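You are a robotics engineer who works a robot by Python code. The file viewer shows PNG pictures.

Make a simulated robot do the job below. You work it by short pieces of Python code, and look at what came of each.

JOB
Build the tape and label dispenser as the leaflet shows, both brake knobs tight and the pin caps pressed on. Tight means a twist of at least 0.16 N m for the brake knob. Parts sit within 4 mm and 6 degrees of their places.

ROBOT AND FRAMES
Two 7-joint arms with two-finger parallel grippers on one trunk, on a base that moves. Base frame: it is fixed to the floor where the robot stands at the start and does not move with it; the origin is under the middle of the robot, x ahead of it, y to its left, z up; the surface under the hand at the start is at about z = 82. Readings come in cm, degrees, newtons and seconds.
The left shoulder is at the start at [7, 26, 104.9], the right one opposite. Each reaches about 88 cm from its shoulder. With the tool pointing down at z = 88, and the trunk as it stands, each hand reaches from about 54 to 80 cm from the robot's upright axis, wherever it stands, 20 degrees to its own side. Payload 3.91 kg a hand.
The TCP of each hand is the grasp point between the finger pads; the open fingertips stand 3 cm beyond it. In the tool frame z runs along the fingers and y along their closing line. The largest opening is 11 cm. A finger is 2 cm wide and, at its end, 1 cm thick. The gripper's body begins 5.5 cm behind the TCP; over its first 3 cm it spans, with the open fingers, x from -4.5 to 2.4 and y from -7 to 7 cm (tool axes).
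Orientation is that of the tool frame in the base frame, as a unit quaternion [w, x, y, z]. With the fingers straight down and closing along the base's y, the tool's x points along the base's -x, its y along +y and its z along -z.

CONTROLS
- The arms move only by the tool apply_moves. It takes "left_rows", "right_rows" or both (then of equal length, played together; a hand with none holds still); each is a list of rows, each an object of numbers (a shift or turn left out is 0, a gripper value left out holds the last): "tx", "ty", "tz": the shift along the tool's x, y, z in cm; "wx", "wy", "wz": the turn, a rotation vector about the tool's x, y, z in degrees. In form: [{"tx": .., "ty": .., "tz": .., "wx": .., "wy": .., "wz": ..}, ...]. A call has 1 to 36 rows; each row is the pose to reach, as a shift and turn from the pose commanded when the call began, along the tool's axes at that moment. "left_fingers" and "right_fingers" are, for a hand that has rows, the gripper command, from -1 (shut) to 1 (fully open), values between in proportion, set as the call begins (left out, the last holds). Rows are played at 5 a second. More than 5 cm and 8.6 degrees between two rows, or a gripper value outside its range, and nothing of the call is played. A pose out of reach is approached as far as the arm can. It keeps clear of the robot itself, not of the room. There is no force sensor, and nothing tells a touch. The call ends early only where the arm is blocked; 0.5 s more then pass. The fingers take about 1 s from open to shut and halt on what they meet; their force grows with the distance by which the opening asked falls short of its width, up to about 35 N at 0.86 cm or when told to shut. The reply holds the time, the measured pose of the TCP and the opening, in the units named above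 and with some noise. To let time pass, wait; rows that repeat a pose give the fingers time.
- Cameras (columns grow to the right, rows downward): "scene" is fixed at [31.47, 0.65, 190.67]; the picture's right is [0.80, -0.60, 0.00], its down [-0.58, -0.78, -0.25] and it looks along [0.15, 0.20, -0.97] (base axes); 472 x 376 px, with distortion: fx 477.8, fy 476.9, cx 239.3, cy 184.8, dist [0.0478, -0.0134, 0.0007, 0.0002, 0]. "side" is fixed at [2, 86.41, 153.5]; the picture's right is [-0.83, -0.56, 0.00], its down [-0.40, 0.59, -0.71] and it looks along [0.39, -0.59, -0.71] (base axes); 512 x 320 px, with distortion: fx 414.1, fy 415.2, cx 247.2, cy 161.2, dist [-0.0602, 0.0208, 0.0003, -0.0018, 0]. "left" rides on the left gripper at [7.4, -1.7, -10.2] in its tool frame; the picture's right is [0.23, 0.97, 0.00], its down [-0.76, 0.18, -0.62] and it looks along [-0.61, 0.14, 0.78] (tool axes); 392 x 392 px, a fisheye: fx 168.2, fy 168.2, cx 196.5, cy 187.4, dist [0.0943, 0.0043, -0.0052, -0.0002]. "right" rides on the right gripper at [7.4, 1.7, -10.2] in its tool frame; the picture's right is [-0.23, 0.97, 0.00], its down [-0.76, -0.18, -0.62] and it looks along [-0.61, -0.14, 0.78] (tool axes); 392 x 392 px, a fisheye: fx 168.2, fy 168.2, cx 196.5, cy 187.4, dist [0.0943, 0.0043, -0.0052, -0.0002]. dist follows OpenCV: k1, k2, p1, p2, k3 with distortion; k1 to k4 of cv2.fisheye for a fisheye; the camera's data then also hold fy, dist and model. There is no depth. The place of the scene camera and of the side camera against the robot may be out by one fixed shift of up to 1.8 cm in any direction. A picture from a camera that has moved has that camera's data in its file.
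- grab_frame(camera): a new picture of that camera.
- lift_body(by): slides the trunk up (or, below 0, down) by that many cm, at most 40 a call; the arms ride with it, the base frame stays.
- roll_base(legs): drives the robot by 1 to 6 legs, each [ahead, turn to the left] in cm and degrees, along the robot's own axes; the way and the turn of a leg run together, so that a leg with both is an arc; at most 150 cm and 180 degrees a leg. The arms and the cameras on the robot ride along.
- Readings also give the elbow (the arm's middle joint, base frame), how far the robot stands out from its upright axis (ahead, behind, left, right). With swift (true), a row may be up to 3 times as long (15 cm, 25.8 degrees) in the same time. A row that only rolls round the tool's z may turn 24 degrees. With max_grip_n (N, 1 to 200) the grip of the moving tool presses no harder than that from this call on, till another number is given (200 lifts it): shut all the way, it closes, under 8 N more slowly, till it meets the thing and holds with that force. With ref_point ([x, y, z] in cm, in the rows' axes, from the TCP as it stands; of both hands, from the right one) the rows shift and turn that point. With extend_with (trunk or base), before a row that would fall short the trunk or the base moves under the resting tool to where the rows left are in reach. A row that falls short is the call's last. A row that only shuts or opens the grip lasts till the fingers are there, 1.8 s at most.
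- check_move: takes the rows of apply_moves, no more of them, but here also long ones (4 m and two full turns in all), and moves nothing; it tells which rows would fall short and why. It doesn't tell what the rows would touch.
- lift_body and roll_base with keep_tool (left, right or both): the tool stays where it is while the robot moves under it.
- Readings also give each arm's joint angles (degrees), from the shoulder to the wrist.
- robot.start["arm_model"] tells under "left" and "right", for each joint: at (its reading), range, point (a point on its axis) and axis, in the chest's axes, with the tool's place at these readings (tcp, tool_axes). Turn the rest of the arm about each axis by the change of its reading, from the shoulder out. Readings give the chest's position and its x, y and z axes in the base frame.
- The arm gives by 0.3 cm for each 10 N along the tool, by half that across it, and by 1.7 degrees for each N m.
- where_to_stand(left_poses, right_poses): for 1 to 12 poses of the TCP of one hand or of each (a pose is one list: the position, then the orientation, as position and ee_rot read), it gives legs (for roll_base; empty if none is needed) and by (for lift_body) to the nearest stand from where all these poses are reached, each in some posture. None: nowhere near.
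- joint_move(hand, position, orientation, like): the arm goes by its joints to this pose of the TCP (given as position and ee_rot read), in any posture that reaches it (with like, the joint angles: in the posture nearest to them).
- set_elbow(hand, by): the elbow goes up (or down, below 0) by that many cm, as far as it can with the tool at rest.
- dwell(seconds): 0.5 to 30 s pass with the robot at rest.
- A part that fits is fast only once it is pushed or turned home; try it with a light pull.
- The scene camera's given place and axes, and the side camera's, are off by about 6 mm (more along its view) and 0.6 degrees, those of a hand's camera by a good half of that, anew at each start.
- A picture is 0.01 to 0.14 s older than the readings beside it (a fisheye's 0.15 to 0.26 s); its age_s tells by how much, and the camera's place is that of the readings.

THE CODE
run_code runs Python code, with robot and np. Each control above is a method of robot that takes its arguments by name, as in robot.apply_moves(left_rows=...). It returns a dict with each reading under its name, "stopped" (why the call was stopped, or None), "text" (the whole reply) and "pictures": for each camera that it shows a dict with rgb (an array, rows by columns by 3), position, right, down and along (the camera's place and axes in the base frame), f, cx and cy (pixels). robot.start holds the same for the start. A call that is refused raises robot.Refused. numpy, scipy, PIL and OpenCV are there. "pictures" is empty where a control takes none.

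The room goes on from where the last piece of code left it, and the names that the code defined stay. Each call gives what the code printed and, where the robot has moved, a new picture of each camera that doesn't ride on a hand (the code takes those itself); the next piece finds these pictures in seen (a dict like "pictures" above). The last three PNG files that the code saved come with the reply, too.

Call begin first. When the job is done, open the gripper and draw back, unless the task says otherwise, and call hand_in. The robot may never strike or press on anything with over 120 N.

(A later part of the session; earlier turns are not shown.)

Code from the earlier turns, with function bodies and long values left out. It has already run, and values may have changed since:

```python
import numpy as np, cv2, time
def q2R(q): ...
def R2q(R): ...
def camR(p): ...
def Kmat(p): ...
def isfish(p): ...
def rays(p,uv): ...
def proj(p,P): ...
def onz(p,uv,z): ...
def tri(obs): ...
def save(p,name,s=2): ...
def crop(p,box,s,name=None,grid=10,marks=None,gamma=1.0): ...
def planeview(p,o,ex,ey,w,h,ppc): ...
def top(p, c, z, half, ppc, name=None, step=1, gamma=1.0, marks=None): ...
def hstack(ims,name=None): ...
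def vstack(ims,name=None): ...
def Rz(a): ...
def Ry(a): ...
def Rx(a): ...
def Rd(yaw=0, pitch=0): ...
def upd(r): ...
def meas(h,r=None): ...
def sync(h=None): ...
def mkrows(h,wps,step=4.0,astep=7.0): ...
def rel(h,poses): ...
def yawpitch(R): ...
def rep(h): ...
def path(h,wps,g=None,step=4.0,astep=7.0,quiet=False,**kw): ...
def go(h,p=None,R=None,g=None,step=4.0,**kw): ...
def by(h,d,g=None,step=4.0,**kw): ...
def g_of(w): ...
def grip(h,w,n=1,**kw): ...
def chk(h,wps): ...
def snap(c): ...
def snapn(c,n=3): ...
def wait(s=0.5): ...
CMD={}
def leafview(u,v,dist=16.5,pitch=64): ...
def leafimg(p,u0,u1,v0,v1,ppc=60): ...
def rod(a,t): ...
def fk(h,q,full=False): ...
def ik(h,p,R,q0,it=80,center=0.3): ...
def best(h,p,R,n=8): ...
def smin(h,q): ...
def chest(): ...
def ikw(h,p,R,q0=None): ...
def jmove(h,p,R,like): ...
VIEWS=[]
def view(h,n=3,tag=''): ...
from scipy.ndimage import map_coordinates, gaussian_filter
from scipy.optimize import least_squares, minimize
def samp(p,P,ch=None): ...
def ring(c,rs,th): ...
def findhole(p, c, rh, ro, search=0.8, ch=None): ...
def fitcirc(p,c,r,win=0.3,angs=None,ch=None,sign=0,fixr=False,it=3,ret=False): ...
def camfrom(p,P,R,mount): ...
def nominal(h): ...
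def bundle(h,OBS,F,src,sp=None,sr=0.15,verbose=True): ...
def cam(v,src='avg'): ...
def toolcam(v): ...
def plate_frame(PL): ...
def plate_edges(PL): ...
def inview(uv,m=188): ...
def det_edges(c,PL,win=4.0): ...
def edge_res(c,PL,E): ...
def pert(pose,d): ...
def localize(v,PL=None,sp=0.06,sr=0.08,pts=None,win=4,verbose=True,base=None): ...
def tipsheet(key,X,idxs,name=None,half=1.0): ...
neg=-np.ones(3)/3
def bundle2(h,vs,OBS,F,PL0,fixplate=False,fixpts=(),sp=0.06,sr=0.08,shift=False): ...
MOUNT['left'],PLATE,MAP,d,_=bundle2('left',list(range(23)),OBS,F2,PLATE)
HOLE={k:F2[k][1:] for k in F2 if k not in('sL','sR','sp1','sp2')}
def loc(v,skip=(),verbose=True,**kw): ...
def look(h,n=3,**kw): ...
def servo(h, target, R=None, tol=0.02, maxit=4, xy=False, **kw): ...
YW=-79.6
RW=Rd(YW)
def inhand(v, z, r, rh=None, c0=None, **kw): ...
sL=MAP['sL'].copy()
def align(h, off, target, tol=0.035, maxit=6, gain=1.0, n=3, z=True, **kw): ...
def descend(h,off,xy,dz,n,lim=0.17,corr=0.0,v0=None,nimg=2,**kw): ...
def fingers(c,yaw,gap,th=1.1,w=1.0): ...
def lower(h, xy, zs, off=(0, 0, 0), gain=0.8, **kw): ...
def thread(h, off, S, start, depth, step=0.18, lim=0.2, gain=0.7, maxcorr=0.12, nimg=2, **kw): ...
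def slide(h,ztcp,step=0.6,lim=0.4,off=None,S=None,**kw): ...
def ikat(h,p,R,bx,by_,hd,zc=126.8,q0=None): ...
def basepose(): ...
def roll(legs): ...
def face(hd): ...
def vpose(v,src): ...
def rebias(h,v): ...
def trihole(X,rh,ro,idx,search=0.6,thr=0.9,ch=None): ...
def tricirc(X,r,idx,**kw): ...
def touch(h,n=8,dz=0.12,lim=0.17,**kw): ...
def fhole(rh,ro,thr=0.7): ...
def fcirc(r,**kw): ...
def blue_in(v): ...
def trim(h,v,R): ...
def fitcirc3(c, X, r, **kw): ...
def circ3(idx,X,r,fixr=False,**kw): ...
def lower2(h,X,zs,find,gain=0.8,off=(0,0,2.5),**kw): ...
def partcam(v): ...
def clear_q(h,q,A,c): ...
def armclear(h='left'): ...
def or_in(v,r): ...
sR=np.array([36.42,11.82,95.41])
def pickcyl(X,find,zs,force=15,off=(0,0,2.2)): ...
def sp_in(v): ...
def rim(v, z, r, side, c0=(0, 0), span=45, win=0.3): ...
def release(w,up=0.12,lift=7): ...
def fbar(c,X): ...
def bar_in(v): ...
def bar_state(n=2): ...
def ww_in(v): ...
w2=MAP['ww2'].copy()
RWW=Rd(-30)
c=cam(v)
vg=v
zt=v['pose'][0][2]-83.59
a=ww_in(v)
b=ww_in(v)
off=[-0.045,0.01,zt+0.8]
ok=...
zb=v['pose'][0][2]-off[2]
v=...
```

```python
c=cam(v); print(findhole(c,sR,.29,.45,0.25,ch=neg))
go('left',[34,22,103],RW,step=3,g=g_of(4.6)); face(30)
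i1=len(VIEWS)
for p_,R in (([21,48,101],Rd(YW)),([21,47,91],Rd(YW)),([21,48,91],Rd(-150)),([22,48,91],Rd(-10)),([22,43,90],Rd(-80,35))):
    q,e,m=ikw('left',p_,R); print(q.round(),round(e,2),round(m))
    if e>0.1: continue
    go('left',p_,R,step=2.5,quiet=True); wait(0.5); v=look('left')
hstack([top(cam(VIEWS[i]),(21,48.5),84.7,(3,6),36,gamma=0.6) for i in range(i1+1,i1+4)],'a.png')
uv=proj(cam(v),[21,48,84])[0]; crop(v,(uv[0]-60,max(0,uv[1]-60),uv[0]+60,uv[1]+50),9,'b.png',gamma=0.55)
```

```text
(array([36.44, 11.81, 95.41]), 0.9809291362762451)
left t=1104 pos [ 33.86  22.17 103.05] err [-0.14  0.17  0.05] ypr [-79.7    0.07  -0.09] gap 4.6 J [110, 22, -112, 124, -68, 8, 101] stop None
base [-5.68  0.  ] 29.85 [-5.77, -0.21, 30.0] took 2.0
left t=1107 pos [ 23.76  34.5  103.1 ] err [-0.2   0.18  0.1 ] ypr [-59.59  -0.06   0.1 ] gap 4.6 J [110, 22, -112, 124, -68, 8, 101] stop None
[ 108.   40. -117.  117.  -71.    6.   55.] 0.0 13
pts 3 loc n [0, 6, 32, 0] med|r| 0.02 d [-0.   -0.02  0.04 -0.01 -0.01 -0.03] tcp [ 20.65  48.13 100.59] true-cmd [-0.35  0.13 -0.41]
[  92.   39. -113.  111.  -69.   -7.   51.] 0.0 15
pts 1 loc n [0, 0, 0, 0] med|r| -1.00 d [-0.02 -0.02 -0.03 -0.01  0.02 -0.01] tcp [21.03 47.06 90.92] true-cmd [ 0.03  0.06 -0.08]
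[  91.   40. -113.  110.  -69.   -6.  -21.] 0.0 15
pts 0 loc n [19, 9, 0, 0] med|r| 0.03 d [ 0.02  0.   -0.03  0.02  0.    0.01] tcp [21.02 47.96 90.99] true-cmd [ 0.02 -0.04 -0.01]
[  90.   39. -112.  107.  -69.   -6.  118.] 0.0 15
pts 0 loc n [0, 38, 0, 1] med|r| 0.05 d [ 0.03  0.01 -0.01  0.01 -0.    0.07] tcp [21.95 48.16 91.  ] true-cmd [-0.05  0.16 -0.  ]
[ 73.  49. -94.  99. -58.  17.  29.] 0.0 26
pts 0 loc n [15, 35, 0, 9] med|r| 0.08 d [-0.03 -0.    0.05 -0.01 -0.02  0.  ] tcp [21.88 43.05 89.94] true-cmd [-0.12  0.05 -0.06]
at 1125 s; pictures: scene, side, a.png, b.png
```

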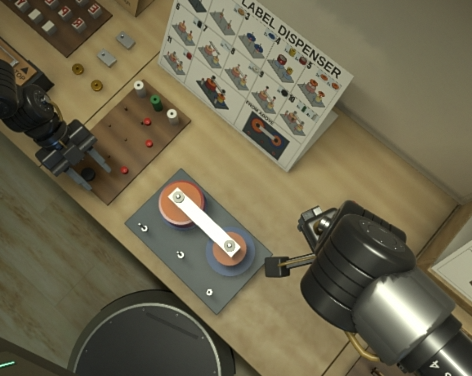

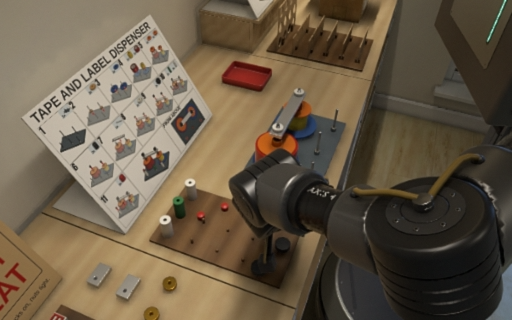

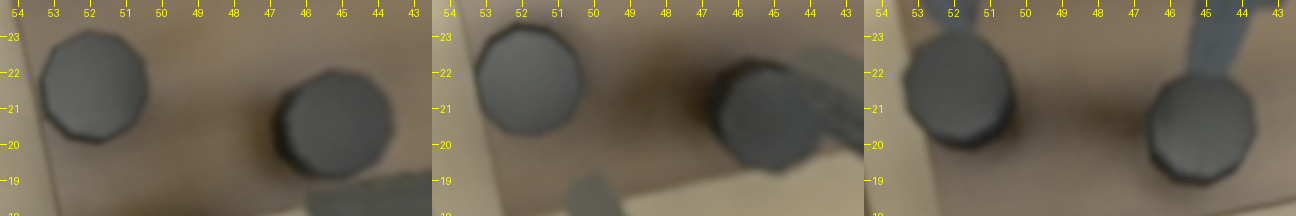

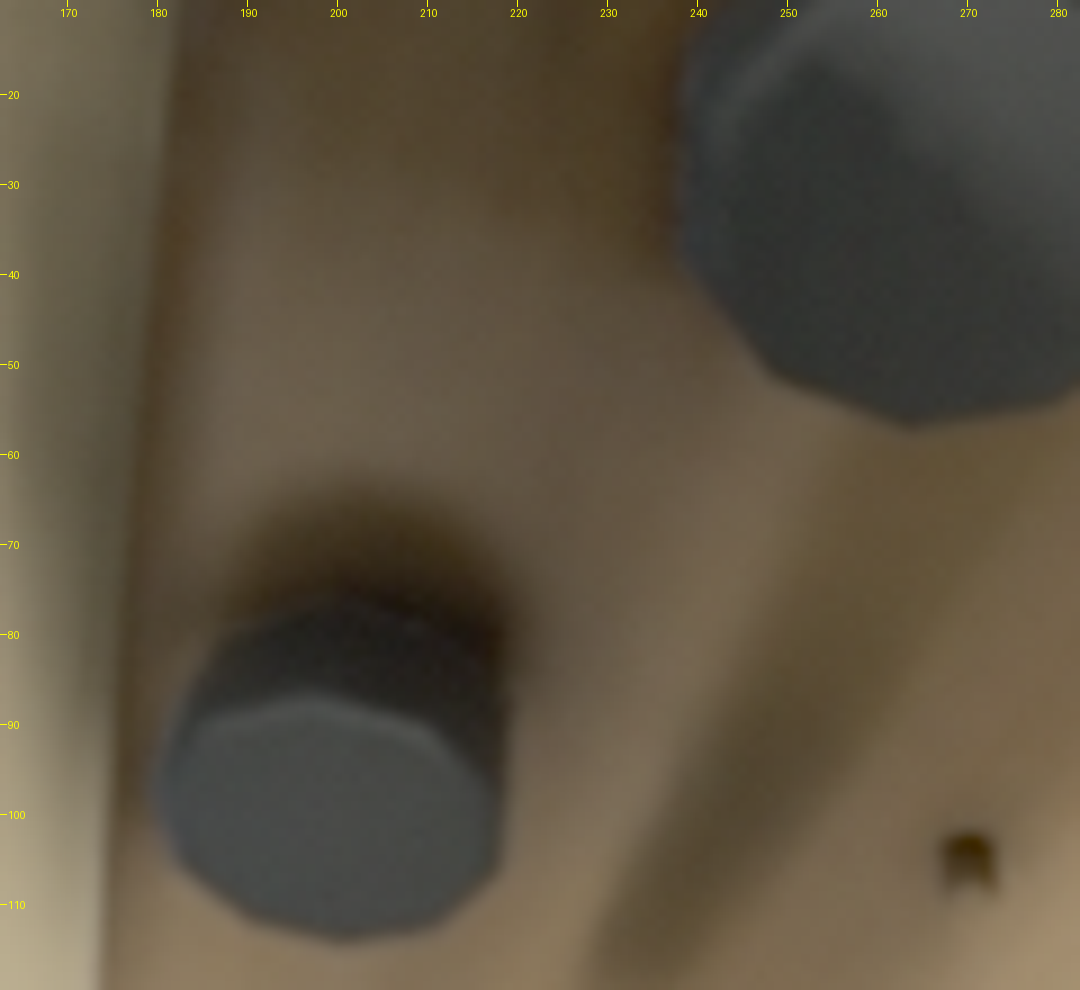

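```python
def polyr(th,a,ph,n=10):
    d=(th-ph+np.pi/n)%(2*np.pi/n)-np.pi/n; return a/np.cos(d)
def polyedges(c,X,a,ph,win,far=None):
    th=np.radians(np.arange(0,360,3.)); base=polyr(th,a,ph); ds=np.linspace(-win,win,31)
    P=np.zeros((31,len(th),3)); rr=base[None]+ds[:,None]; P[...,0]=X[0]+rr*np.cos(th); P[...,1]=X[1]+rr*np.sin(th); P[...,2]=X[2]
    G=np.sqrt(sum(np.gradient(gaussian_filter(samp(c,P,e),(2,0.5),mode='nearest'),axis=0)**2 for e in np.eye(3)))
    W=np.clip(G-0.6*G.max(0),0,None); re=(W*rr).sum(0)/(W.sum(0)+1e-9)
    Q=np.c_[X[0]+re*np.cos(th),X[1]+re*np.sin(th),np.full(len(th),X[2])]
    toc=c['position'][:2]-X[:2]; vis=np.c_[np.cos(th),np.sin(th)]@toc-a
    ok=(G.max(0)>0.25*np.median(G.max(0)))&((vis<0)|(vis>3.0))
    if far: ok&=vis<0
    return Q[ok]
def polyfit(cs,X,a=1.47,ph=None,freez=True,freea=True,win=0.3,far=None):
    X=np.array(X,float); best=None
    for ph0 in ([ph] if ph is not None else np.radians([0,9,18,27])):
        x=np.r_[X,a,ph0]; w=win
        for it in range(4):
            D=[(c['position'],polyedges(c,x[:3],x[3],x[4],w,far)) for c in cs]
            def f(y):
                o=[]
                for C,Q in D:
                    d=Q-C; P=C+d*((y[2]-C[2])/d[:,2])[:,None]; r=P[:,:2]-y[:2]; o.append(np.linalg.norm(r,axis=1)-polyr(np.arctan2(r[:,1],r[:,0]),y[3],y[4]))
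                return np.concatenate(o+[[(y[2]-X[2])*(0.01 if freez else 100),(y[3]-a)*(0.01 if freea else 100)]])
            s=least_squares(f,x,loss='cauchy',f_scale=0.015); x=s.x; w=max(w*0.7,0.13)
        if best is None or s.cost<best[0]: best=(s.cost,x,np.median(np.abs(s.fun)))
    x=best[1]; print('centre',x[:3],'apothem %.3f'%x[3],'flat normal %.1f'%(np.degrees(x[4])%36),'res %.3f'%best[2]); return x
cs=[cam(VIEWS[i]) for i in range(i1+1,i1+5)]
K1=polyfit(cs[:3],[21.65,51.85,84.8]); K2=polyfit(cs,[20.55,45.1,84.8])
K1=polyfit(cs[:3],K1[:3],far=True); K2=polyfit(cs,K2[:3],far=True)
def polymarks(K,dz=0): 
    th=K[4]+np.radians(18+36*np.arange(10)); return np.c_[K[0]+K[3]/np.cos(np.pi/10)*np.cos(th),K[1]+K[3]/np.cos(np.pi/10)*np.sin(th),np.full(10,K[2]+dz)]
c=cs[3]; crop(c,(170,60,230,125),14,'b.png',gamma=0.5,marks=proj(c,np.vstack([polymarks(K2),polymarks(K2,-1.2),[[K2[0],K2[1],82.8]]])))
```

```text
centre [21.64 51.89 84.83] apothem 1.458 flat normal 27.1 res 0.026
centre [20.55 45.   84.68] apothem 1.441 flat normal 28.5 res 0.020
centre [21.62 51.89 84.73] apothem 1.501 flat normal 27.9 res 0.023
centre [20.55 45.08 84.71] apothem 1.490 flat normal 28.3 res 0.017
at 1125 s; pictures: b.png
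```

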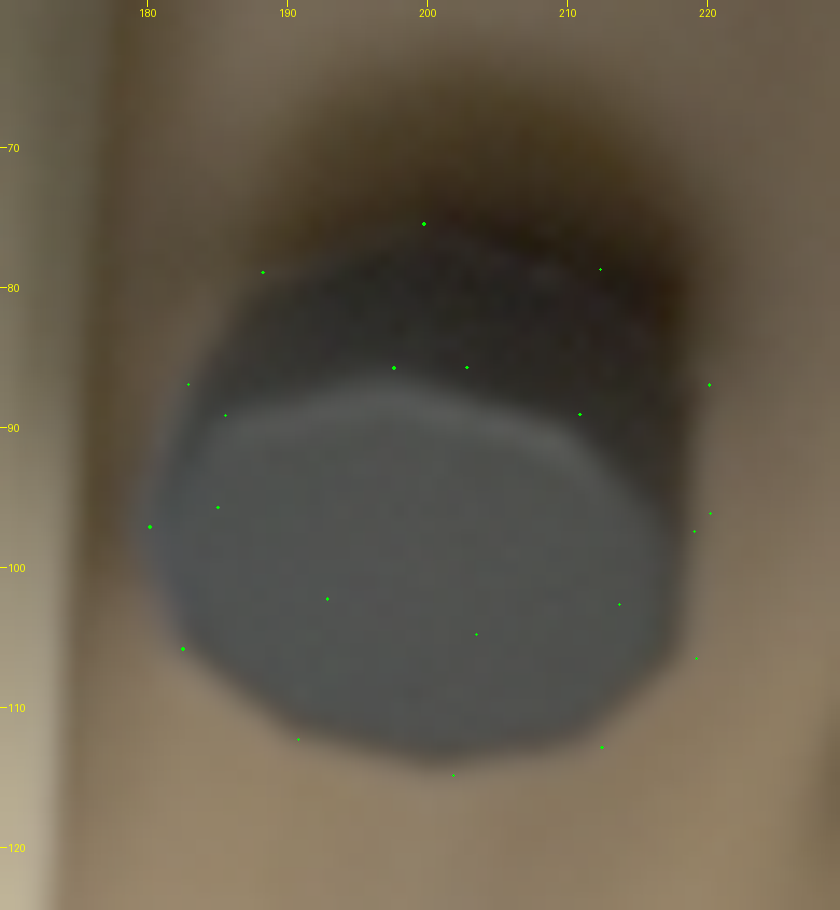

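```python
def fknob(K):
    def f(c,X):
        import io,contextlib
        with contextlib.redirect_stdout(io.StringIO()): x=polyfit([c],X,a=1.49,ph=K[4],freez=False,freea=False,far=True)
        return x[:3],abs(np.degrees(x[4]-K[4]))<6
    return f
RK=Rd(-98)
path('left',[([22,47,93],Rd(-90,15)),([K1[0],K1[1],92],RK)],step=2,g=g_of(4.2)); wait(0.7); v=look('left'); rebias('left',v)
go('left',[K1[0],K1[1],89.5],RK,step=1); wait(0.5)
v,X=lower2('left',[21.62,51.89,84.75],[88.3,87.2,86.45],fknob(K1),off=(0,0,2.3))
def knob_in(v,freea=False):
    return polyfit([toolcam(v)],[0,0,zt],a=1.49,ph=np.radians(18),freez=False,freea=freea,far=True,win=0.25)
zt=v['pose'][0][2]-84.75; knob_in(v,True); vo=v
grip('left',0,max_grip_n=15); v=look('left'); vg=v; zt=v['pose'][0][2]-84.75; print('zt',zt); knob_in(v)
by('left',[0,0,3],step=0.6); v=look('left'); k=knob_in(v)
hstack([crop(vg,(150,110,250,200),7,gamma=0.6),crop(v,(150,110,250,200),7,gamma=0.6,marks=proj(toolcam(v),np.vstack([polymarks(k),polymarks(k,1.2)])))],'a.png')
```

```text
left t=1127 pos [21.51 52.04 92.15] err [-0.11  0.15  0.15] ypr [-98.19   0.1   -0.24] gap 4.19 J [96, 40, -121, 103, -63, -2, 23] stop None
pts 3 loc n [0, 0, 0, 0] med|r| -1.00 d [ 0.05  0.03  0.03  0.01 -0.03  0.03] tcp [21.55 51.99 92.16] true-cmd [-0.08  0.1   0.16]
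left t=1129 pos [21.69 51.6  89.3 ] err [ 0.07 -0.29 -0.2 ] ypr [-98.19   0.1   -0.24] gap 4.19 J [92, 39, -121, 101, -60, -4, 22] stop None
  z 89.37 obj [21.6  51.92 84.75] True exy [-0.05  0.25] ypr [-98.13   0.08  -0.11] gap 4.19 n 1 0
  z 88.28 obj [21.65 51.91 84.75] True exy [-0.05 -0.06] ypr [-98.13   0.14  -0.12] gap 4.19 n 1 0
  z 87.20 obj [21.61 51.94 84.75] True exy [-0.05  0.01] ypr [-98.18   0.13  -0.14] gap 4.19 n 0 0
  z 86.47 obj [21.62 52.04 84.75] True exy [ 0.01 -0.08] ypr [-98.14   0.11  -0.17] gap 4.19 n 0 0
centre [-0.09  0.02  1.72] apothem 1.478 flat normal 17.8 res 0.006
left t=1136 pos [21.77 52.14 86.41] err [ 0.27  0.09 -0.2 ] ypr [-97.7   -0.17   0.15] gap 3.04 J [88, 39, -121, 98, -58, -6, 20] stop None
pts 0 loc n [0, 0, 0, 0] med|r| -1.00 d [0. 0. 0. 0. 0. 0.] tcp [21.64 52.06 86.46] true-cmd [ 0.14  0.01 -0.15]
zt 1.7113060079794309
centre [-0.1   0.04  1.71] apothem 1.490 flat normal 19.9 res 0.012
left t=1138 pos [21.32 52.12 89.27] err [-0.18  0.07 -0.34] ypr [-97.87  -0.25   0.06] gap 3.04 J [91, 40, -120, 101, -61, -4, 22] stop None
pts 2 loc n [0, 0, 0, 0] med|r| -1.00 d [-0.    0.01 -0.01 -0.    0.01  0.01] tcp [21.41 52.06 89.38] true-cmd [-0.09  0.   -0.23]
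centre [-0.1   0.06  1.71] apothem 1.490 flat normal 19.1 res 0.013
at 1139 s; pictures: scene, side, a.png
```

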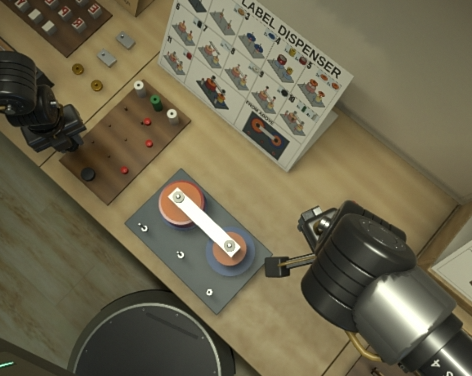

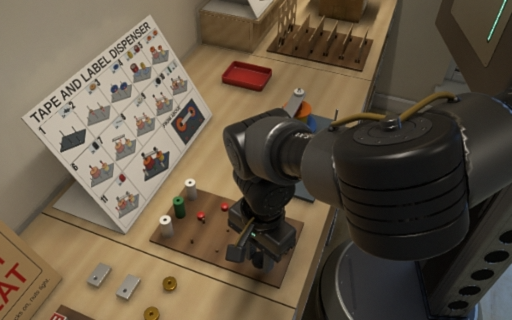

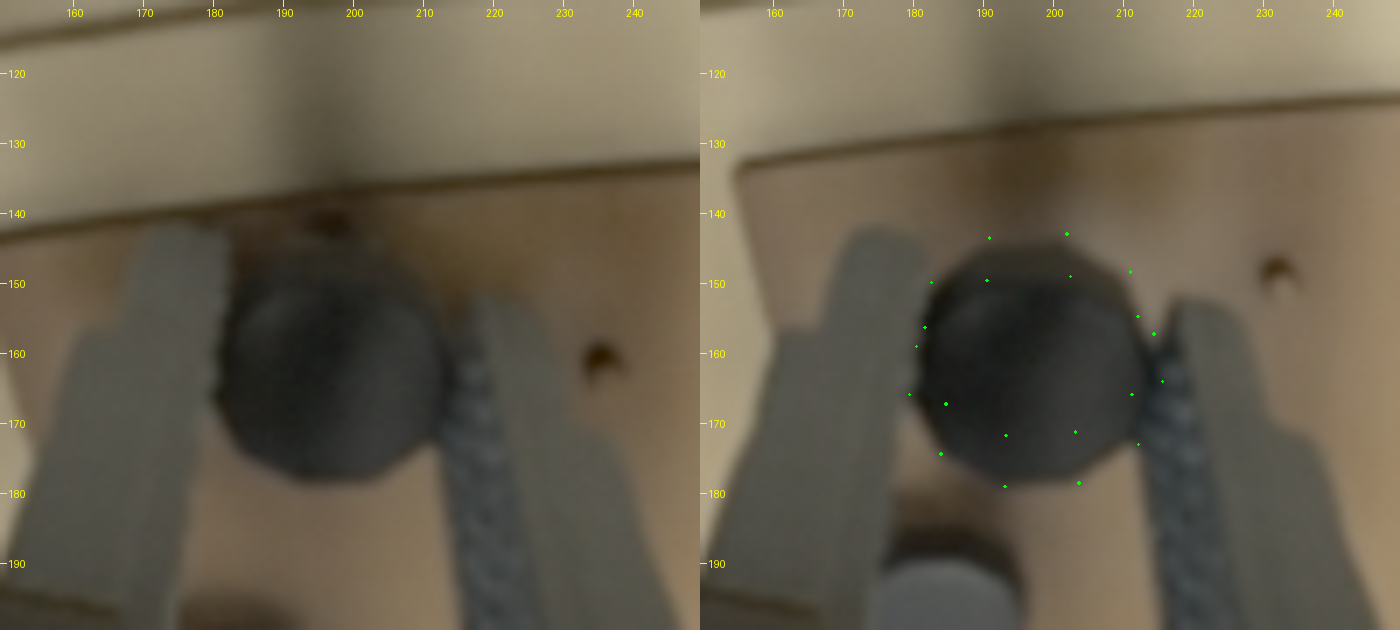

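```python
path('left',[([21.5,52,103],None),([24,35,104],Rd(-50))],step=2.5); face(15)
Y0=-12
go('left',[sL[0],sL[1],102.5],Rd(Y0),step=2); wait(0.8); v=look('left'); print(yawpitch(v['pose'][1]))
by('left',[0,0,-1.8],step=0.6); wait(0.7); v=look('left'); print(yawpitch(v['pose'][1])); k=knob_in(v)
off=[-0.12,0.02,zt+1.96]
v,ok=thread('left',off,sL,0.8,0.8,step=0.12,lim=0.16)
knob_in(v); crop(v,(130,90,270,210),6,'a.png',gamma=0.6)
```

```text
left t=1142 pos [ 24.12  35.13 103.73] err [ 0.12  0.13 -0.27] ypr [-49.9    0.26   0.25] gap 3.04 J [107, 23, -110, 123, -70, 6, 109] stop None
base [-5.53  0.05] 15.16 [-5.89, 0.18, 15.3] took 2.0
left t=1145 pos [ 32.13  26.36 103.75] err [ 0.15 -0.06 -0.25] ypr [-64.58   0.07   0.32] gap 3.04 J [107, 23, -110, 123, -70, 6, 109] stop None
left t=1147 pos [ 33.9   26.02 102.13] err [ 0.07  0.07 -0.37] ypr [-11.82   0.24  -0.09] gap 3.04 J [105, 21, -112, 118, -69, 5, 158] stop None
pts 1 loc n [4, 70, 42, 21] med|r| 0.04 d [-0.01 -0.03  0.1  -0.05 -0.01 -0.02] tcp [ 33.94  25.96 102.19] true-cmd [ 0.11  0.01 -0.31]
[-11.86   0.33  -0.14]
left t=1149 pos [ 33.99  25.89 100.56] err [ 0.16 -0.06 -0.14] ypr [-11.71   0.35  -0.08] gap 3.04 J [104, 20, -114, 117, -67, 3, 158] stop None
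pts 1 loc n [4, 70, 42, 22] med|r| 0.05 d [ 0.03 -0.   -0.01 -0.05 -0.   -0.05] tcp [ 33.99  25.94 100.51] true-cmd [ 0.16 -0.01 -0.19]
[-11.86   0.39  -0.12]
centre [-0.08  0.04  1.71] apothem 1.490 flat normal 19.7 res 0.019
  h 0.77 lag 0.00 exy [ 0.02 -0.01] ypr [-11.87   0.38  -0.13] gap 3.04 n 1 137
  h 0.63 lag -0.01 exy [0.08 0.07] ypr [-11.88   0.39  -0.15] gap 3.04 n 1 136
  h 0.61 lag 0.09 exy [-0.01 -0.01] ypr [-11.88   0.37  -0.14] gap 3.04 n 2 135
  h 0.46 lag 0.05 exy [-0.03 -0.  ] ypr [-11.88   0.37  -0.14] gap 3.04 n 2 136
  h 0.32 lag 0.01 exy [ 0.03 -0.08] ypr [-11.87   0.35  -0.16] gap 3.04 n 2 137
  h 0.29 lag -0.03 exy [ 0.   -0.07] ypr [-11.86   0.35  -0.13] gap 3.04 n 1 135
  h 0.26 lag -0.04 exy [-0.03  0.07] ypr [-11.88   0.36  -0.15] gap 3.04 n 2 135
  h 0.24 lag -0.06 exy [0.03 0.01] ypr [-11.87   0.37  -0.18] gap 3.04 n 2 137
  h 0.12 lag -0.07 exy [-0.06  0.07] ypr [-11.89   0.38  -0.15] gap 3.04 n 1 136
  h 0.11 lag -0.08 exy [0.01 0.01] ypr [-11.86   0.37  -0.11] gap 3.04 n 1 136
  h 0.08 lag 0.02 exy [-0.01  0.01] ypr [-11.88   0.39  -0.1 ] gap 3.04 n 1 136
  h -0.05 lag 0.01 exy [ 0.04 -0.04] ypr [-11.89   0.34  -0.16] gap 3.04 n 1 136
  h -0.17 lag 0.01 exy [ 0.04 -0.  ] ypr [-11.87   0.35  -0.21] gap 3.04 n 1 137
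  h -0.17 lag 0.12 exy [ 0.04 -0.01] ypr [-11.86   0.38  -0.21] gap 3.04 n 1 137
  h -0.17 lag 0.24 exy [ 0.03 -0.01] ypr [-11.87   0.43  -0.19] gap 3.04 n 1 137
  contact, lag 0.24
centre [-0.07  0.03  1.71] apothem 1.490 flat normal 19.3 res 0.015
at 1167 s; pictures: scene, side, a.png
```

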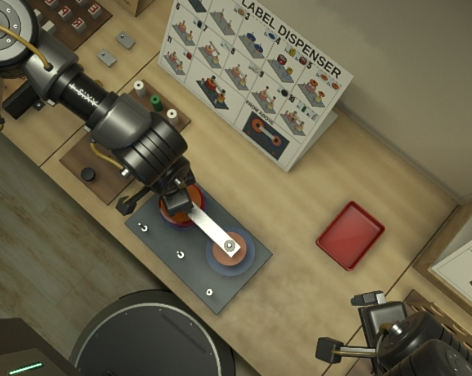

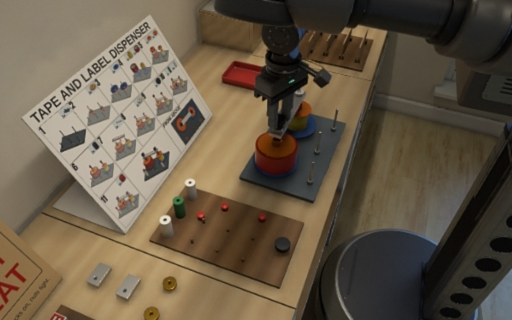

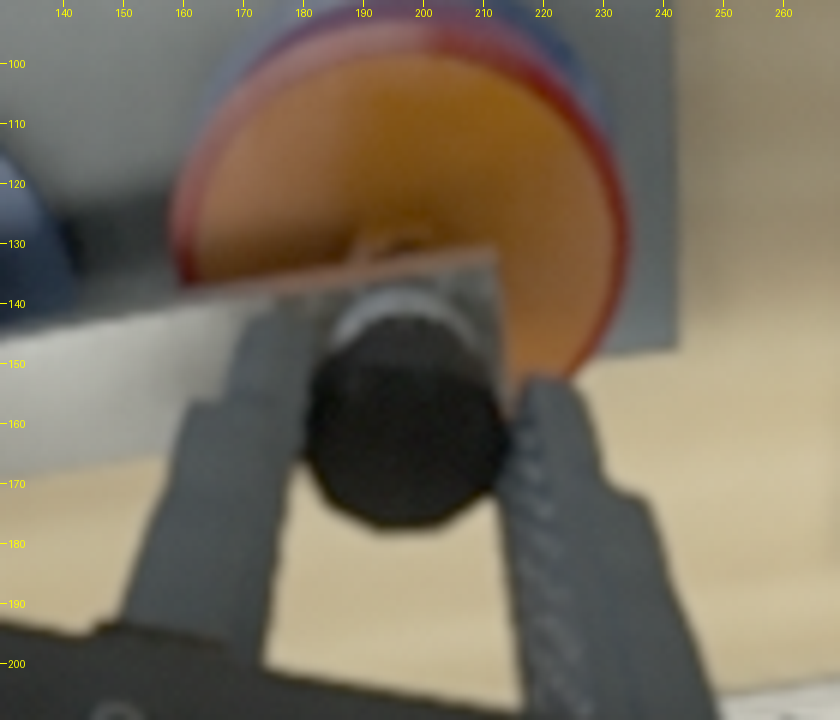

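```python
def turn(h,ang,off,dz=0,dxy=(0,0),astep=7,**kw):
    p,R=CMD[h]; c=p+R@np.array(off,float); n=int(np.ceil(abs(ang)/astep)); wps=[]
    for i in range(1,n+1):
        Ri=Rz(ang*i/n)@R; wps.append((c+np.array([dxy[0],dxy[1],dz])*i/n-Ri@np.array(off,float),Ri))
    return path(h,wps,quiet=True,astep=8.4,**kw)
def wrap(a): return (a+180)%360-180
import io,contextlib
def kphase(v,z):
    with contextlib.redirect_stdout(io.StringIO()): x=polyfit([toolcam(v)],[off[0],off[1],z],a=1.49,freez=False,freea=False,far=True,win=0.22)
    return x
def kstate(S,tag=''):
    v=look('left',2,verbose=False); P,R=v['pose']; Q=P+R@np.array(off); ypr=yawpitch(R); k=kphase(v,zt)
    print(tag,'h %.2f lagz %.2f exy'%(Q[2]-S[2],P[2]-CMD['left'][0][2]-b0),S[:2]-Q[:2],'ypr',ypr,'yawlag %.2f'%wrap(ypr[0]-yawpitch(CMD['left'][1])[0]),'gap',v['gap'],'J7 %.0f'%v['J'][6],'knob xy',k[:2],'ph %.1f'%(np.degrees(k[4])%36),'n',len(v['E']))
    return v,Q
b0=v['pose'][0][2]-CMD['left'][0][2]-0.24
by('left',[0,0,0.1],quiet=True); v,Q=kstate(sL)
tot=0
for k in range(5):
    turn('left',-36,off); tot+=36; v,Q=kstate(sL,str(tot))
crop(v,(130,90,270,210),6,'a.png',gamma=0.6)
```

```text
h -0.18 lagz 0.14 exy [ 0.04 -0.01] ypr [-11.84   0.07  -0.05] yawlag 0.16 gap 3.04 J7 157 knob xy [-0.07  0.03] ph 19.3 n 136
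36 h -0.20 lagz 0.12 exy [ 0.01 -0.02] ypr [-47.75   0.16   0.01] yawlag 0.25 gap 3.04 J7 122 knob xy [-0.07  0.  ] ph 17.1 n 140
72 h -0.18 lagz 0.14 exy [-0.02 -0.04] ypr [-83.61  -0.19   0.15] yawlag 0.39 gap 3.04 J7 86 knob xy [-0.07  0.01] ph 17.5 n 112
108 h -0.23 lagz 0.09 exy [-0.06 -0.03] ypr [-119.9    -0.46    0.13] yawlag 0.10 gap 3.04 J7 50 knob xy [-0.08  0.02] ph 17.0 n 140
144 h -0.26 lagz 0.06 exy [-0.05 -0.01] ypr [-155.89   -0.57    0.17] yawlag 0.11 gap 3.04 J7 14 knob xy [-0.08  0.04] ph 19.4 n 160
180 h -0.28 lagz 0.04 exy [-0.06  0.03] ypr [168.    -0.13   0.03] yawlag -0.00 gap 3.04 J7 -21 knob xy [-0.12  0.05] ph 19.3 n 155
at 1178 s; pictures: scene, side, a.png
```

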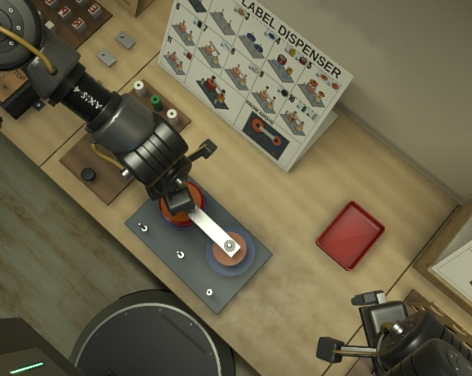

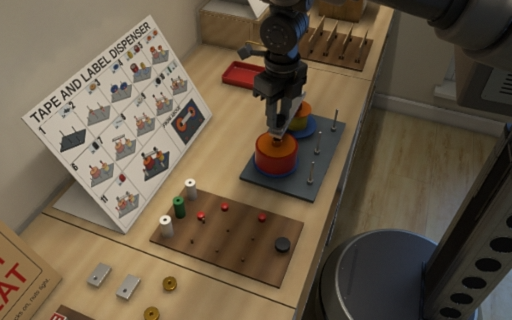

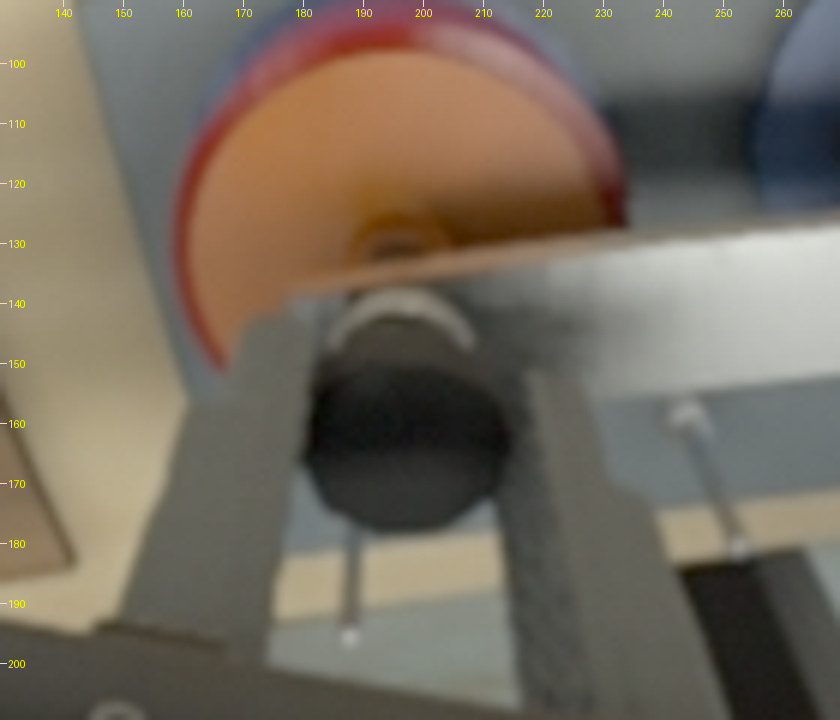

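```python
off=[-0.16,0.02,off[2]]
for k in range(3):
    turn('left',-36,off,dz=-0.035); tot+=36; v,Q=kstate(sL,str(tot))
by('left',[0,0,0.25],quiet=True); wait(0.5); v,Q=kstate(sL,'pull')
by('left',[0,0,-0.17],quiet=True); v,Q=kstate(sL,'back')
crop(v,(130,90,270,210),6,'a.png',gamma=0.6)
```

```text
216 h -0.27 lagz 0.08 exy [0.   0.04] ypr [132.07  -0.09  -0.07] yawlag 0.07 gap 3.04 J7 -57 knob xy [-0.08  0.02] ph 18.7 n 137
252 h -0.29 lagz 0.10 exy [ 0.   -0.01] ypr [96.14 -0.08 -0.17] yawlag 0.14 gap 3.04 J7 -93 knob xy [-0.09  0.04] ph 18.7 n 108
288 h -0.30 lagz 0.13 exy [0.01 0.01] ypr [59.92 -0.06 -0.22] yawlag -0.08 gap 3.04 J7 -129 knob xy [-0.07  0.01] ph 17.3 n 96
pull h -0.29 lagz -0.12 exy [0.01 0.01] ypr [59.97 -0.12 -0.16] yawlag -0.03 gap 3.04 J7 -129 knob xy [-0.07  0.01] ph 17.2 n 97
back h -0.29 lagz 0.05 exy [0. 0.] ypr [59.97  0.01 -0.2 ] yawlag -0.03 gap 3.04 J7 -128 knob xy [-0.07  0.01] ph 17.4 n 97
at 1187 s; pictures: scene, side, a.png
```

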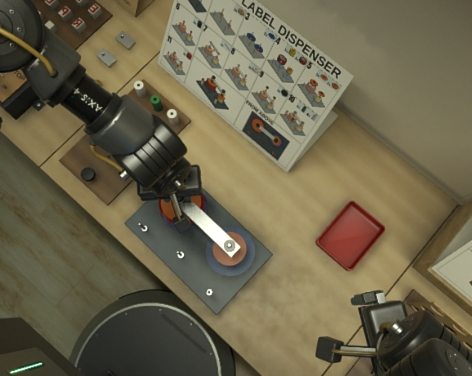

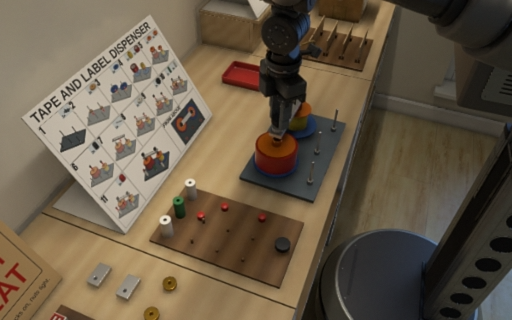

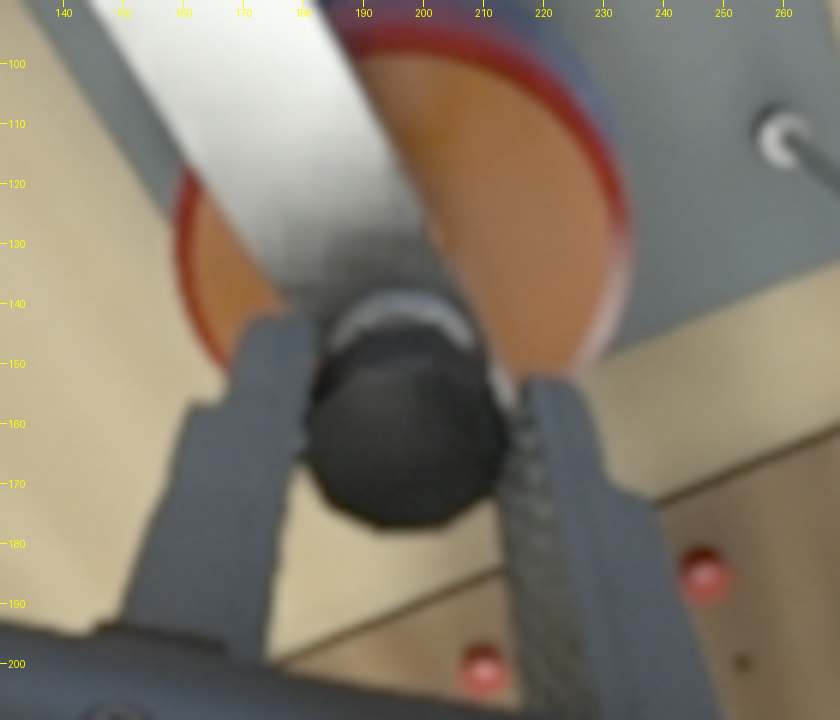

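```python
KT={}
def rewind(S,ang,ztop):
    grip('left',4.5,max_grip_n=200,quiet=True); wait(0.5)
    turn('left',ang,[0,0,0],astep=8); wait(0.5)
    tgt=np.array([S[0],S[1],ztop+1.7])
    for k in range(3):
        v=look('left',2,verbose=False); P,R=v['pose']; e=np.r_[tgt[:2]-(P+R@[0,0.02,2.3])[:2],tgt[2]-P[2]]
        if np.abs(e).max()<0.06: break
        by('left',e*0.8,quiet=True); wait(0.5)
    with contextlib.redirect_stdout(io.StringIO()): x=polyfit([cam(v)],[S[0],S[1],ztop],a=1.49,freez=False,freea=False,far=True,win=0.25)
    d=R.T@np.r_[x[:2]-S[:2],0]; print('rewound: e',e,'knob apparent offset (tool)',d[:2],'-> top z %.2f'%(ztop-(d[0]-0.09)/0.585),'world phase %.1f'%(np.degrees(x[4])%36),'yaw %.1f'%yawpitch(R)[0])
    return v,x
def stroke(S,ztop,force=12,steps=(48,)*6,pitch=0.13):
    global off,zt,b0
    v=look('left',1,verbose=False); b0=v['pose'][0][2]-CMD['left'][0][2]
    grip('left',0,max_grip_n=force,quiet=True); v=look('left',2,verbose=False); P,R=v['pose']; zt=P[2]-ztop
    off=list(R.T@(np.array([S[0],S[1],ztop-1.96])-P)); v,Q=kstate(S,'grip'); ph0=np.degrees(kphase(v,zt)[4]); tot=0; z0=Q[2]
    for a in steps:
        lag=v['pose'][0][2]-CMD['left'][0][2]-b0
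        turn('left',-a,off,dz=-pitch*a/360+np.clip(0.5*(lag-0.04),-0.04,0.04)); tot+=a; v,Q=kstate(S,str(tot))
        ph=np.degrees(kphase(v,zt)[4]); sl=(ph-ph0+18)%36-18
        if abs(sl)>5: print('slip',sl); return v,Q[2]+1.96,tot,True
    return v,Q[2]+1.96,tot,False
ztop=Q[2]+1.96; print(ztop)
v,x=rewind(sL,288,ztop)
v,ztop,tot,slip=stroke(sL,ztop)
crop(v,(130,90,270,210),5,'a.png',gamma=0.6)
```

```text
97.06860332121639
rewound: e [-0.04 -0.01  0.05] knob apparent offset (tool) [ 0.08 -0.03] -> top z 97.08 world phase 6.8 yaw -12.0
grip h -0.29 lagz -0.04 exy [-0. -0.] ypr [-12.04   0.13   0.1 ] yawlag -0.04 gap 3.1 J7 156 knob xy [0.09 0.04] ph 21.3 n 137
48 h -0.29 lagz 0.02 exy [-0.03 -0.01] ypr [-59.89   0.03  -0.04] yawlag 0.11 gap 3.1 J7 109 knob xy [0.09 0.02] ph 21.7 n 136
96 h -0.34 lagz -0.00 exy [-0.04  0.  ] ypr [-107.84   -0.03   -0.07] yawlag 0.16 gap 3.1 J7 61 knob xy [0.08 0.03] ph 20.2 n 127
144 h -0.39 lagz -0.02 exy [-0.01  0.  ] ypr [-156.09   -0.35    0.09] yawlag -0.09 gap 3.1 J7 14 knob xy [0.08 0.04] ph 19.3 n 160
192 h -0.37 lagz 0.05 exy [-0.02  0.04] ypr [156.23  -0.08  -0.15] yawlag 0.23 gap 3.1 J7 -34 knob xy [0.07 0.04] ph 19.4 n 160
240 h -0.40 lagz 0.03 exy [-0.    0.04] ypr [108.19  -0.25  -0.07] yawlag 0.19 gap 3.1 J7 -81 knob xy [0.08 0.02] ph 18.6 n 112
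288 h -0.43 lagz 0.03 exy [ 0.03 -0.02] ypr [60.08 -0.18 -0.27] yawlag 0.08 gap 3.1 J7 -129 knob xy [0.09 0.02] ph 19.5 n 96
at 1215 s; pictures: scene, side, a.png
```

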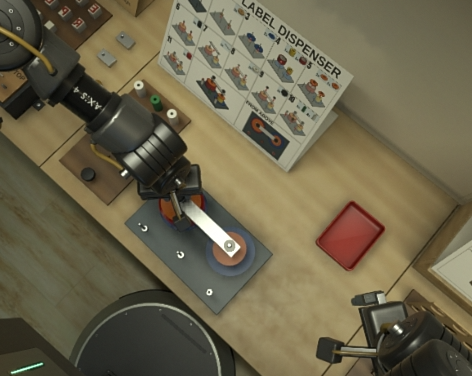

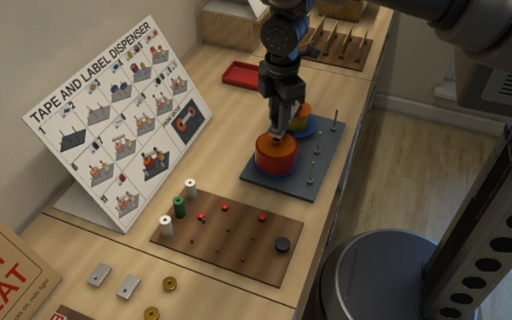

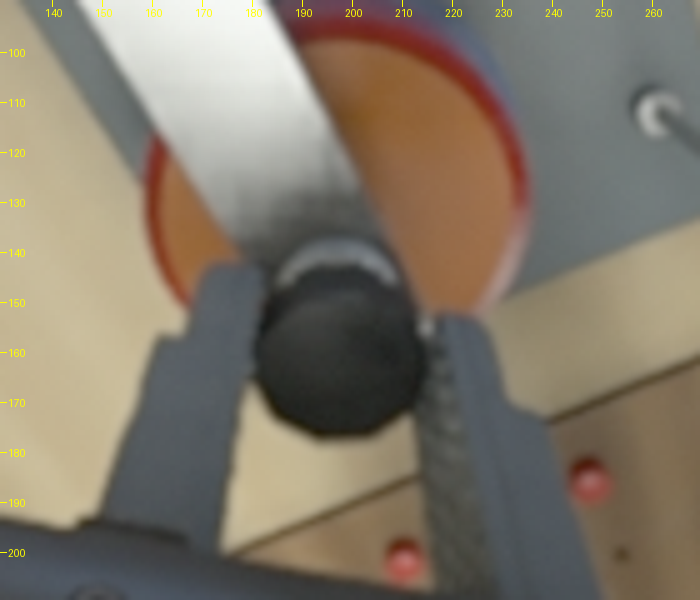

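```python
import inspect
v,x=rewind(sL,288,ztop); v,ztop,tot,slip=stroke(sL,ztop); print(ztop,tot,slip)
crop(v,(100,60,300,220),4,'a.png',gamma=0.7)
```

```text
rewound: e [0.04 0.03 0.04] knob apparent offset (tool) [ 0.04 -0.04] -> top z 97.01 world phase 7.0 yaw -11.9
grip h -0.43 lagz -0.04 exy [0. 0.] ypr [-11.92   0.07   0.01] yawlag 0.08 gap 3.05 J7 157 knob xy [0.1  0.03] ph 19.0 n 136
48 h -0.43 lagz 0.01 exy [-0.02 -0.  ] ypr [-59.52   0.22   0.03] yawlag 0.48 gap 3.05 J7 109 knob xy [0.08 0.03] ph 19.3 n 138
96 h -0.47 lagz 0.01 exy [-0.02  0.01] ypr [-107.76    0.31    0.38] yawlag 0.24 gap 3.05 J7 61 knob xy [0.08 0.04] ph 19.6 n 126
144 h -0.52 lagz -0.01 exy [-0.01  0.01] ypr [-155.84   -0.01    0.13] yawlag 0.16 gap 3.05 J7 14 knob xy [0.08 0.05] ph 16.7 n 159
192 h -0.52 lagz 0.03 exy [-0.    0.04] ypr [156.36  -0.33   0.02] yawlag 0.36 gap 3.05 J7 -33 knob xy [0.07 0.04] ph 18.8 n 161
240 h -0.56 lagz 0.02 exy [-0.02  0.01] ypr [108.02  -0.32  -0.23] yawlag 0.02 gap 3.05 J7 -81 knob xy [0.07 0.02] ph 17.2 n 111
288 h -0.57 lagz 0.03 exy [-0.01 -0.01] ypr [59.9   0.21 -0.2 ] yawlag -0.10 gap 3.05 J7 -129 knob xy [0.08 0.04] ph 19.3 n 94
96.79504664177536 288 False
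at 1244 s; pictures: scene, side, a.png
```

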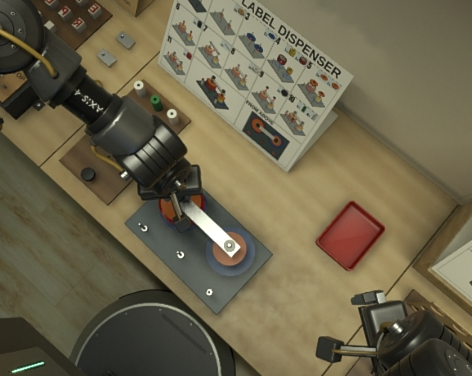

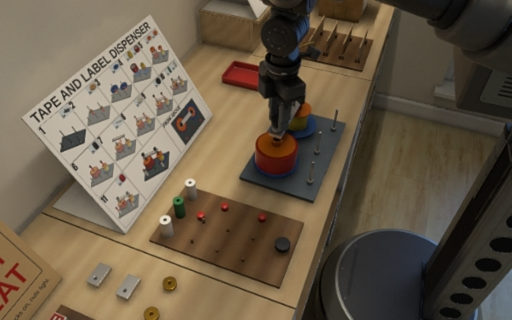

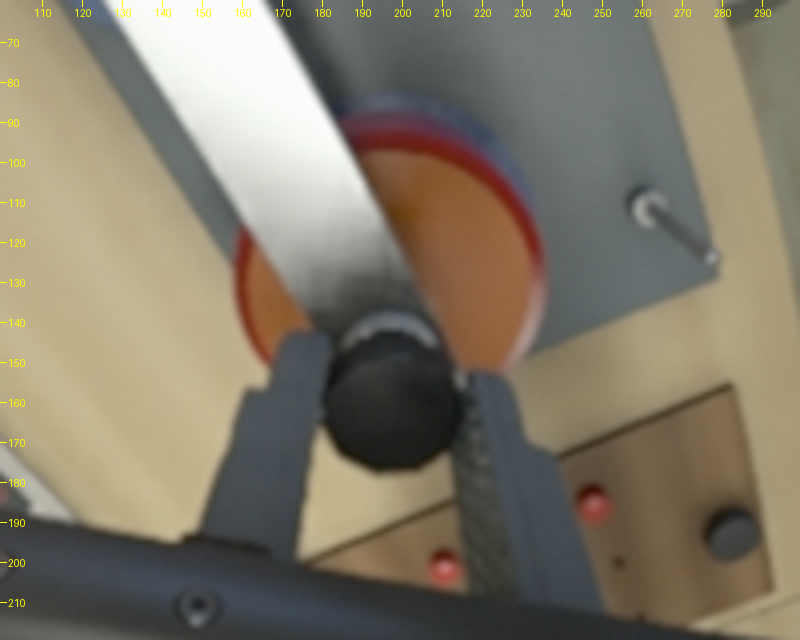

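```python
v,x=rewind(sL,288,ztop); v,ztop,tot,slip=stroke(sL,ztop); print(ztop,tot,slip)
crop(v,(100,60,300,220),4,'a.png',gamma=0.7)
```

```text
rewound: e [ 0.02  0.06 -0.01] knob apparent offset (tool) [ 0.03 -0.02] -> top z 96.90 world phase 8.0 yaw -11.8
grip h -0.57 lagz 0.05 exy [-0.  0.] ypr [-11.83  -0.08   0.1 ] yawlag 0.17 gap 3.06 J7 157 knob xy [-0.02  0.04] ph 17.2 n 137
48 h -0.58 lagz 0.05 exy [-0.01  0.  ] ypr [-59.95  -0.16   0.  ] yawlag 0.05 gap 3.06 J7 109 knob xy [-0.03  0.02] ph 19.1 n 133
96 h -0.60 lagz 0.04 exy [-0.02  0.02] ypr [-107.8     0.04   -0.06] yawlag 0.20 gap 3.06 J7 61 knob xy [-0.03  0.03] ph 19.4 n 127
144 h -0.63 lagz 0.02 exy [0.   0.03] ypr [-156.09    0.08    0.11] yawlag -0.09 gap 3.06 J7 14 knob xy [-0.02  0.05] ph 19.1 n 160
192 h -0.63 lagz 0.05 exy [-0.01  0.02] ypr [156.04   0.23   0.06] yawlag 0.04 gap 3.06 J7 -34 knob xy [-0.03  0.03] ph 19.2 n 159
240 h -0.65 lagz 0.05 exy [-0.02  0.02] ypr [108.25   0.14   0.03] yawlag 0.25 gap 3.06 J7 -81 knob xy [-0.02  0.03] ph 18.8 n 114
288 h -0.66 lagz 0.05 exy [-0.   -0.01] ypr [60.24 -0.04  0.03] yawlag 0.24 gap 3.06 J7 -128 knob xy [-0.01  0.04] ph 19.1 n 94
96.69976003642094 288 False
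at 1273 s; pictures: scene, side, a.png
```

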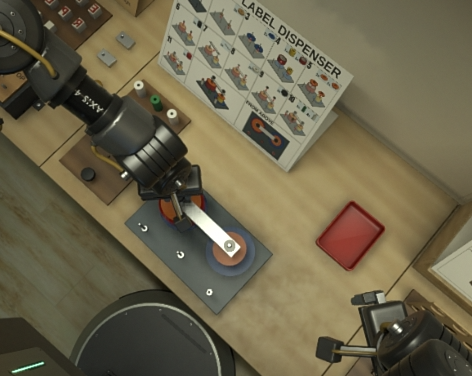

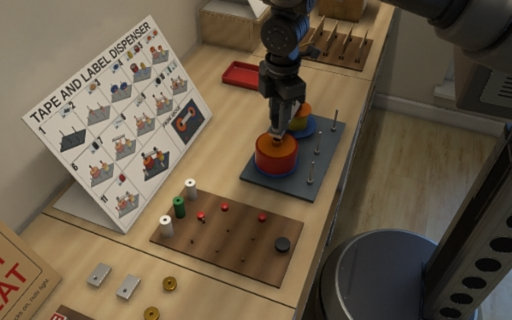

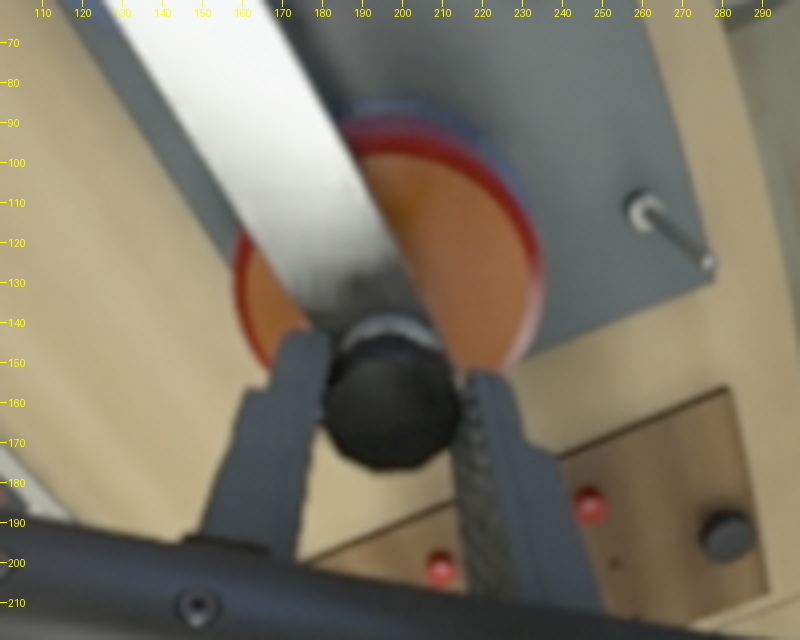

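```python
v,x=rewind(sL,288,ztop); v,ztop,tot,slip=stroke(sL,ztop,steps=(24,)*12); print(ztop,tot,slip)
crop(v,(100,60,300,220),4,'a.png',gamma=0.7)
```

```text
rewound: e [ 0.06 -0.04  0.07] knob apparent offset (tool) [ 0.03 -0.01] -> top z 96.80 world phase 7.3 yaw -12.2
grip h -0.66 lagz -0.04 exy [-0.  0.] ypr [-11.96  -0.1    0.07] yawlag 0.04 gap 3.07 J7 157 knob xy [0.11 0.05] ph 19.3 n 136
24 h -0.69 lagz -0.01 exy [-0.02  0.01] ypr [-35.86  -0.07   0.12] yawlag 0.14 gap 3.07 J7 133 knob xy [0.1  0.04] ph 19.1 n 139
48 h -0.68 lagz 0.03 exy [-0.02 -0.  ] ypr [-60.    -0.06   0.04] yawlag 0.00 gap 3.07 J7 108 knob xy [0.09 0.04] ph 17.6 n 133
72 h -0.68 lagz 0.04 exy [-0.02  0.01] ypr [-83.72   0.14   0.22] yawlag 0.28 gap 3.07 J7 85 knob xy [0.1  0.04] ph 16.1 n 111
96 h -0.71 lagz 0.02 exy [-0.03  0.01] ypr [-108.03    0.28    0.28] yawlag -0.03 gap 3.07 J7 61 knob xy [0.09 0.03] ph 17.1 n 128
120 h -0.75 lagz -0.00 exy [-0.04 -0.  ] ypr [-131.92   -0.1     0.3 ] yawlag 0.08 gap 3.07 J7 37 knob xy [0.08 0.03] ph 16.5 n 146
144 h -0.77 lagz 0.01 exy [-0.02  0.03] ypr [-155.92   -0.13    0.26] yawlag 0.08 gap 3.07 J7 14 knob xy [0.08 0.06] ph 17.1 n 159
168 h -0.78 lagz 0.02 exy [-0.02  0.02] ypr [179.95  -0.37   0.29] yawlag -0.05 gap 3.07 J7 -11 knob xy [0.08 0.04] ph 16.4 n 171
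192 h -0.79 lagz 0.03 exy [-0.01  0.01] ypr [156.02  -0.19   0.05] yawlag 0.02 gap 3.07 J7 -34 knob xy [0.08 0.05] ph 17.0 n 161
216 h -0.78 lagz 0.05 exy [0.01 0.03] ypr [131.84  -0.48  -0.07] yawlag -0.16 gap 3.07 J7 -58 knob xy [0.09 0.03] ph 16.8 n 136
240 h -0.81 lagz 0.03 exy [-0.    0.01] ypr [108.06  -0.39  -0.11] yawlag 0.06 gap 3.07 J7 -82 knob xy [0.08 0.04] ph 16.1 n 109
264 h -0.83 lagz 0.03 exy [ 0.01 -0.02] ypr [84.06  0.05 -0.23] yawlag 0.06 gap 3.07 J7 -106 knob xy [0.09 0.04] ph 16.2 n 103
288 h -0.83 lagz 0.04 exy [-0.03 -0.1 ] ypr [60.42  0.   -0.25] yawlag 0.42 gap 3.06 J7 -129 knob xy [0.16 0.04] ph 7.3 n 93
slip -12.07463328127931
96.5338332781382 288 True
at 1310 s; pictures: scene, side, a.png
```

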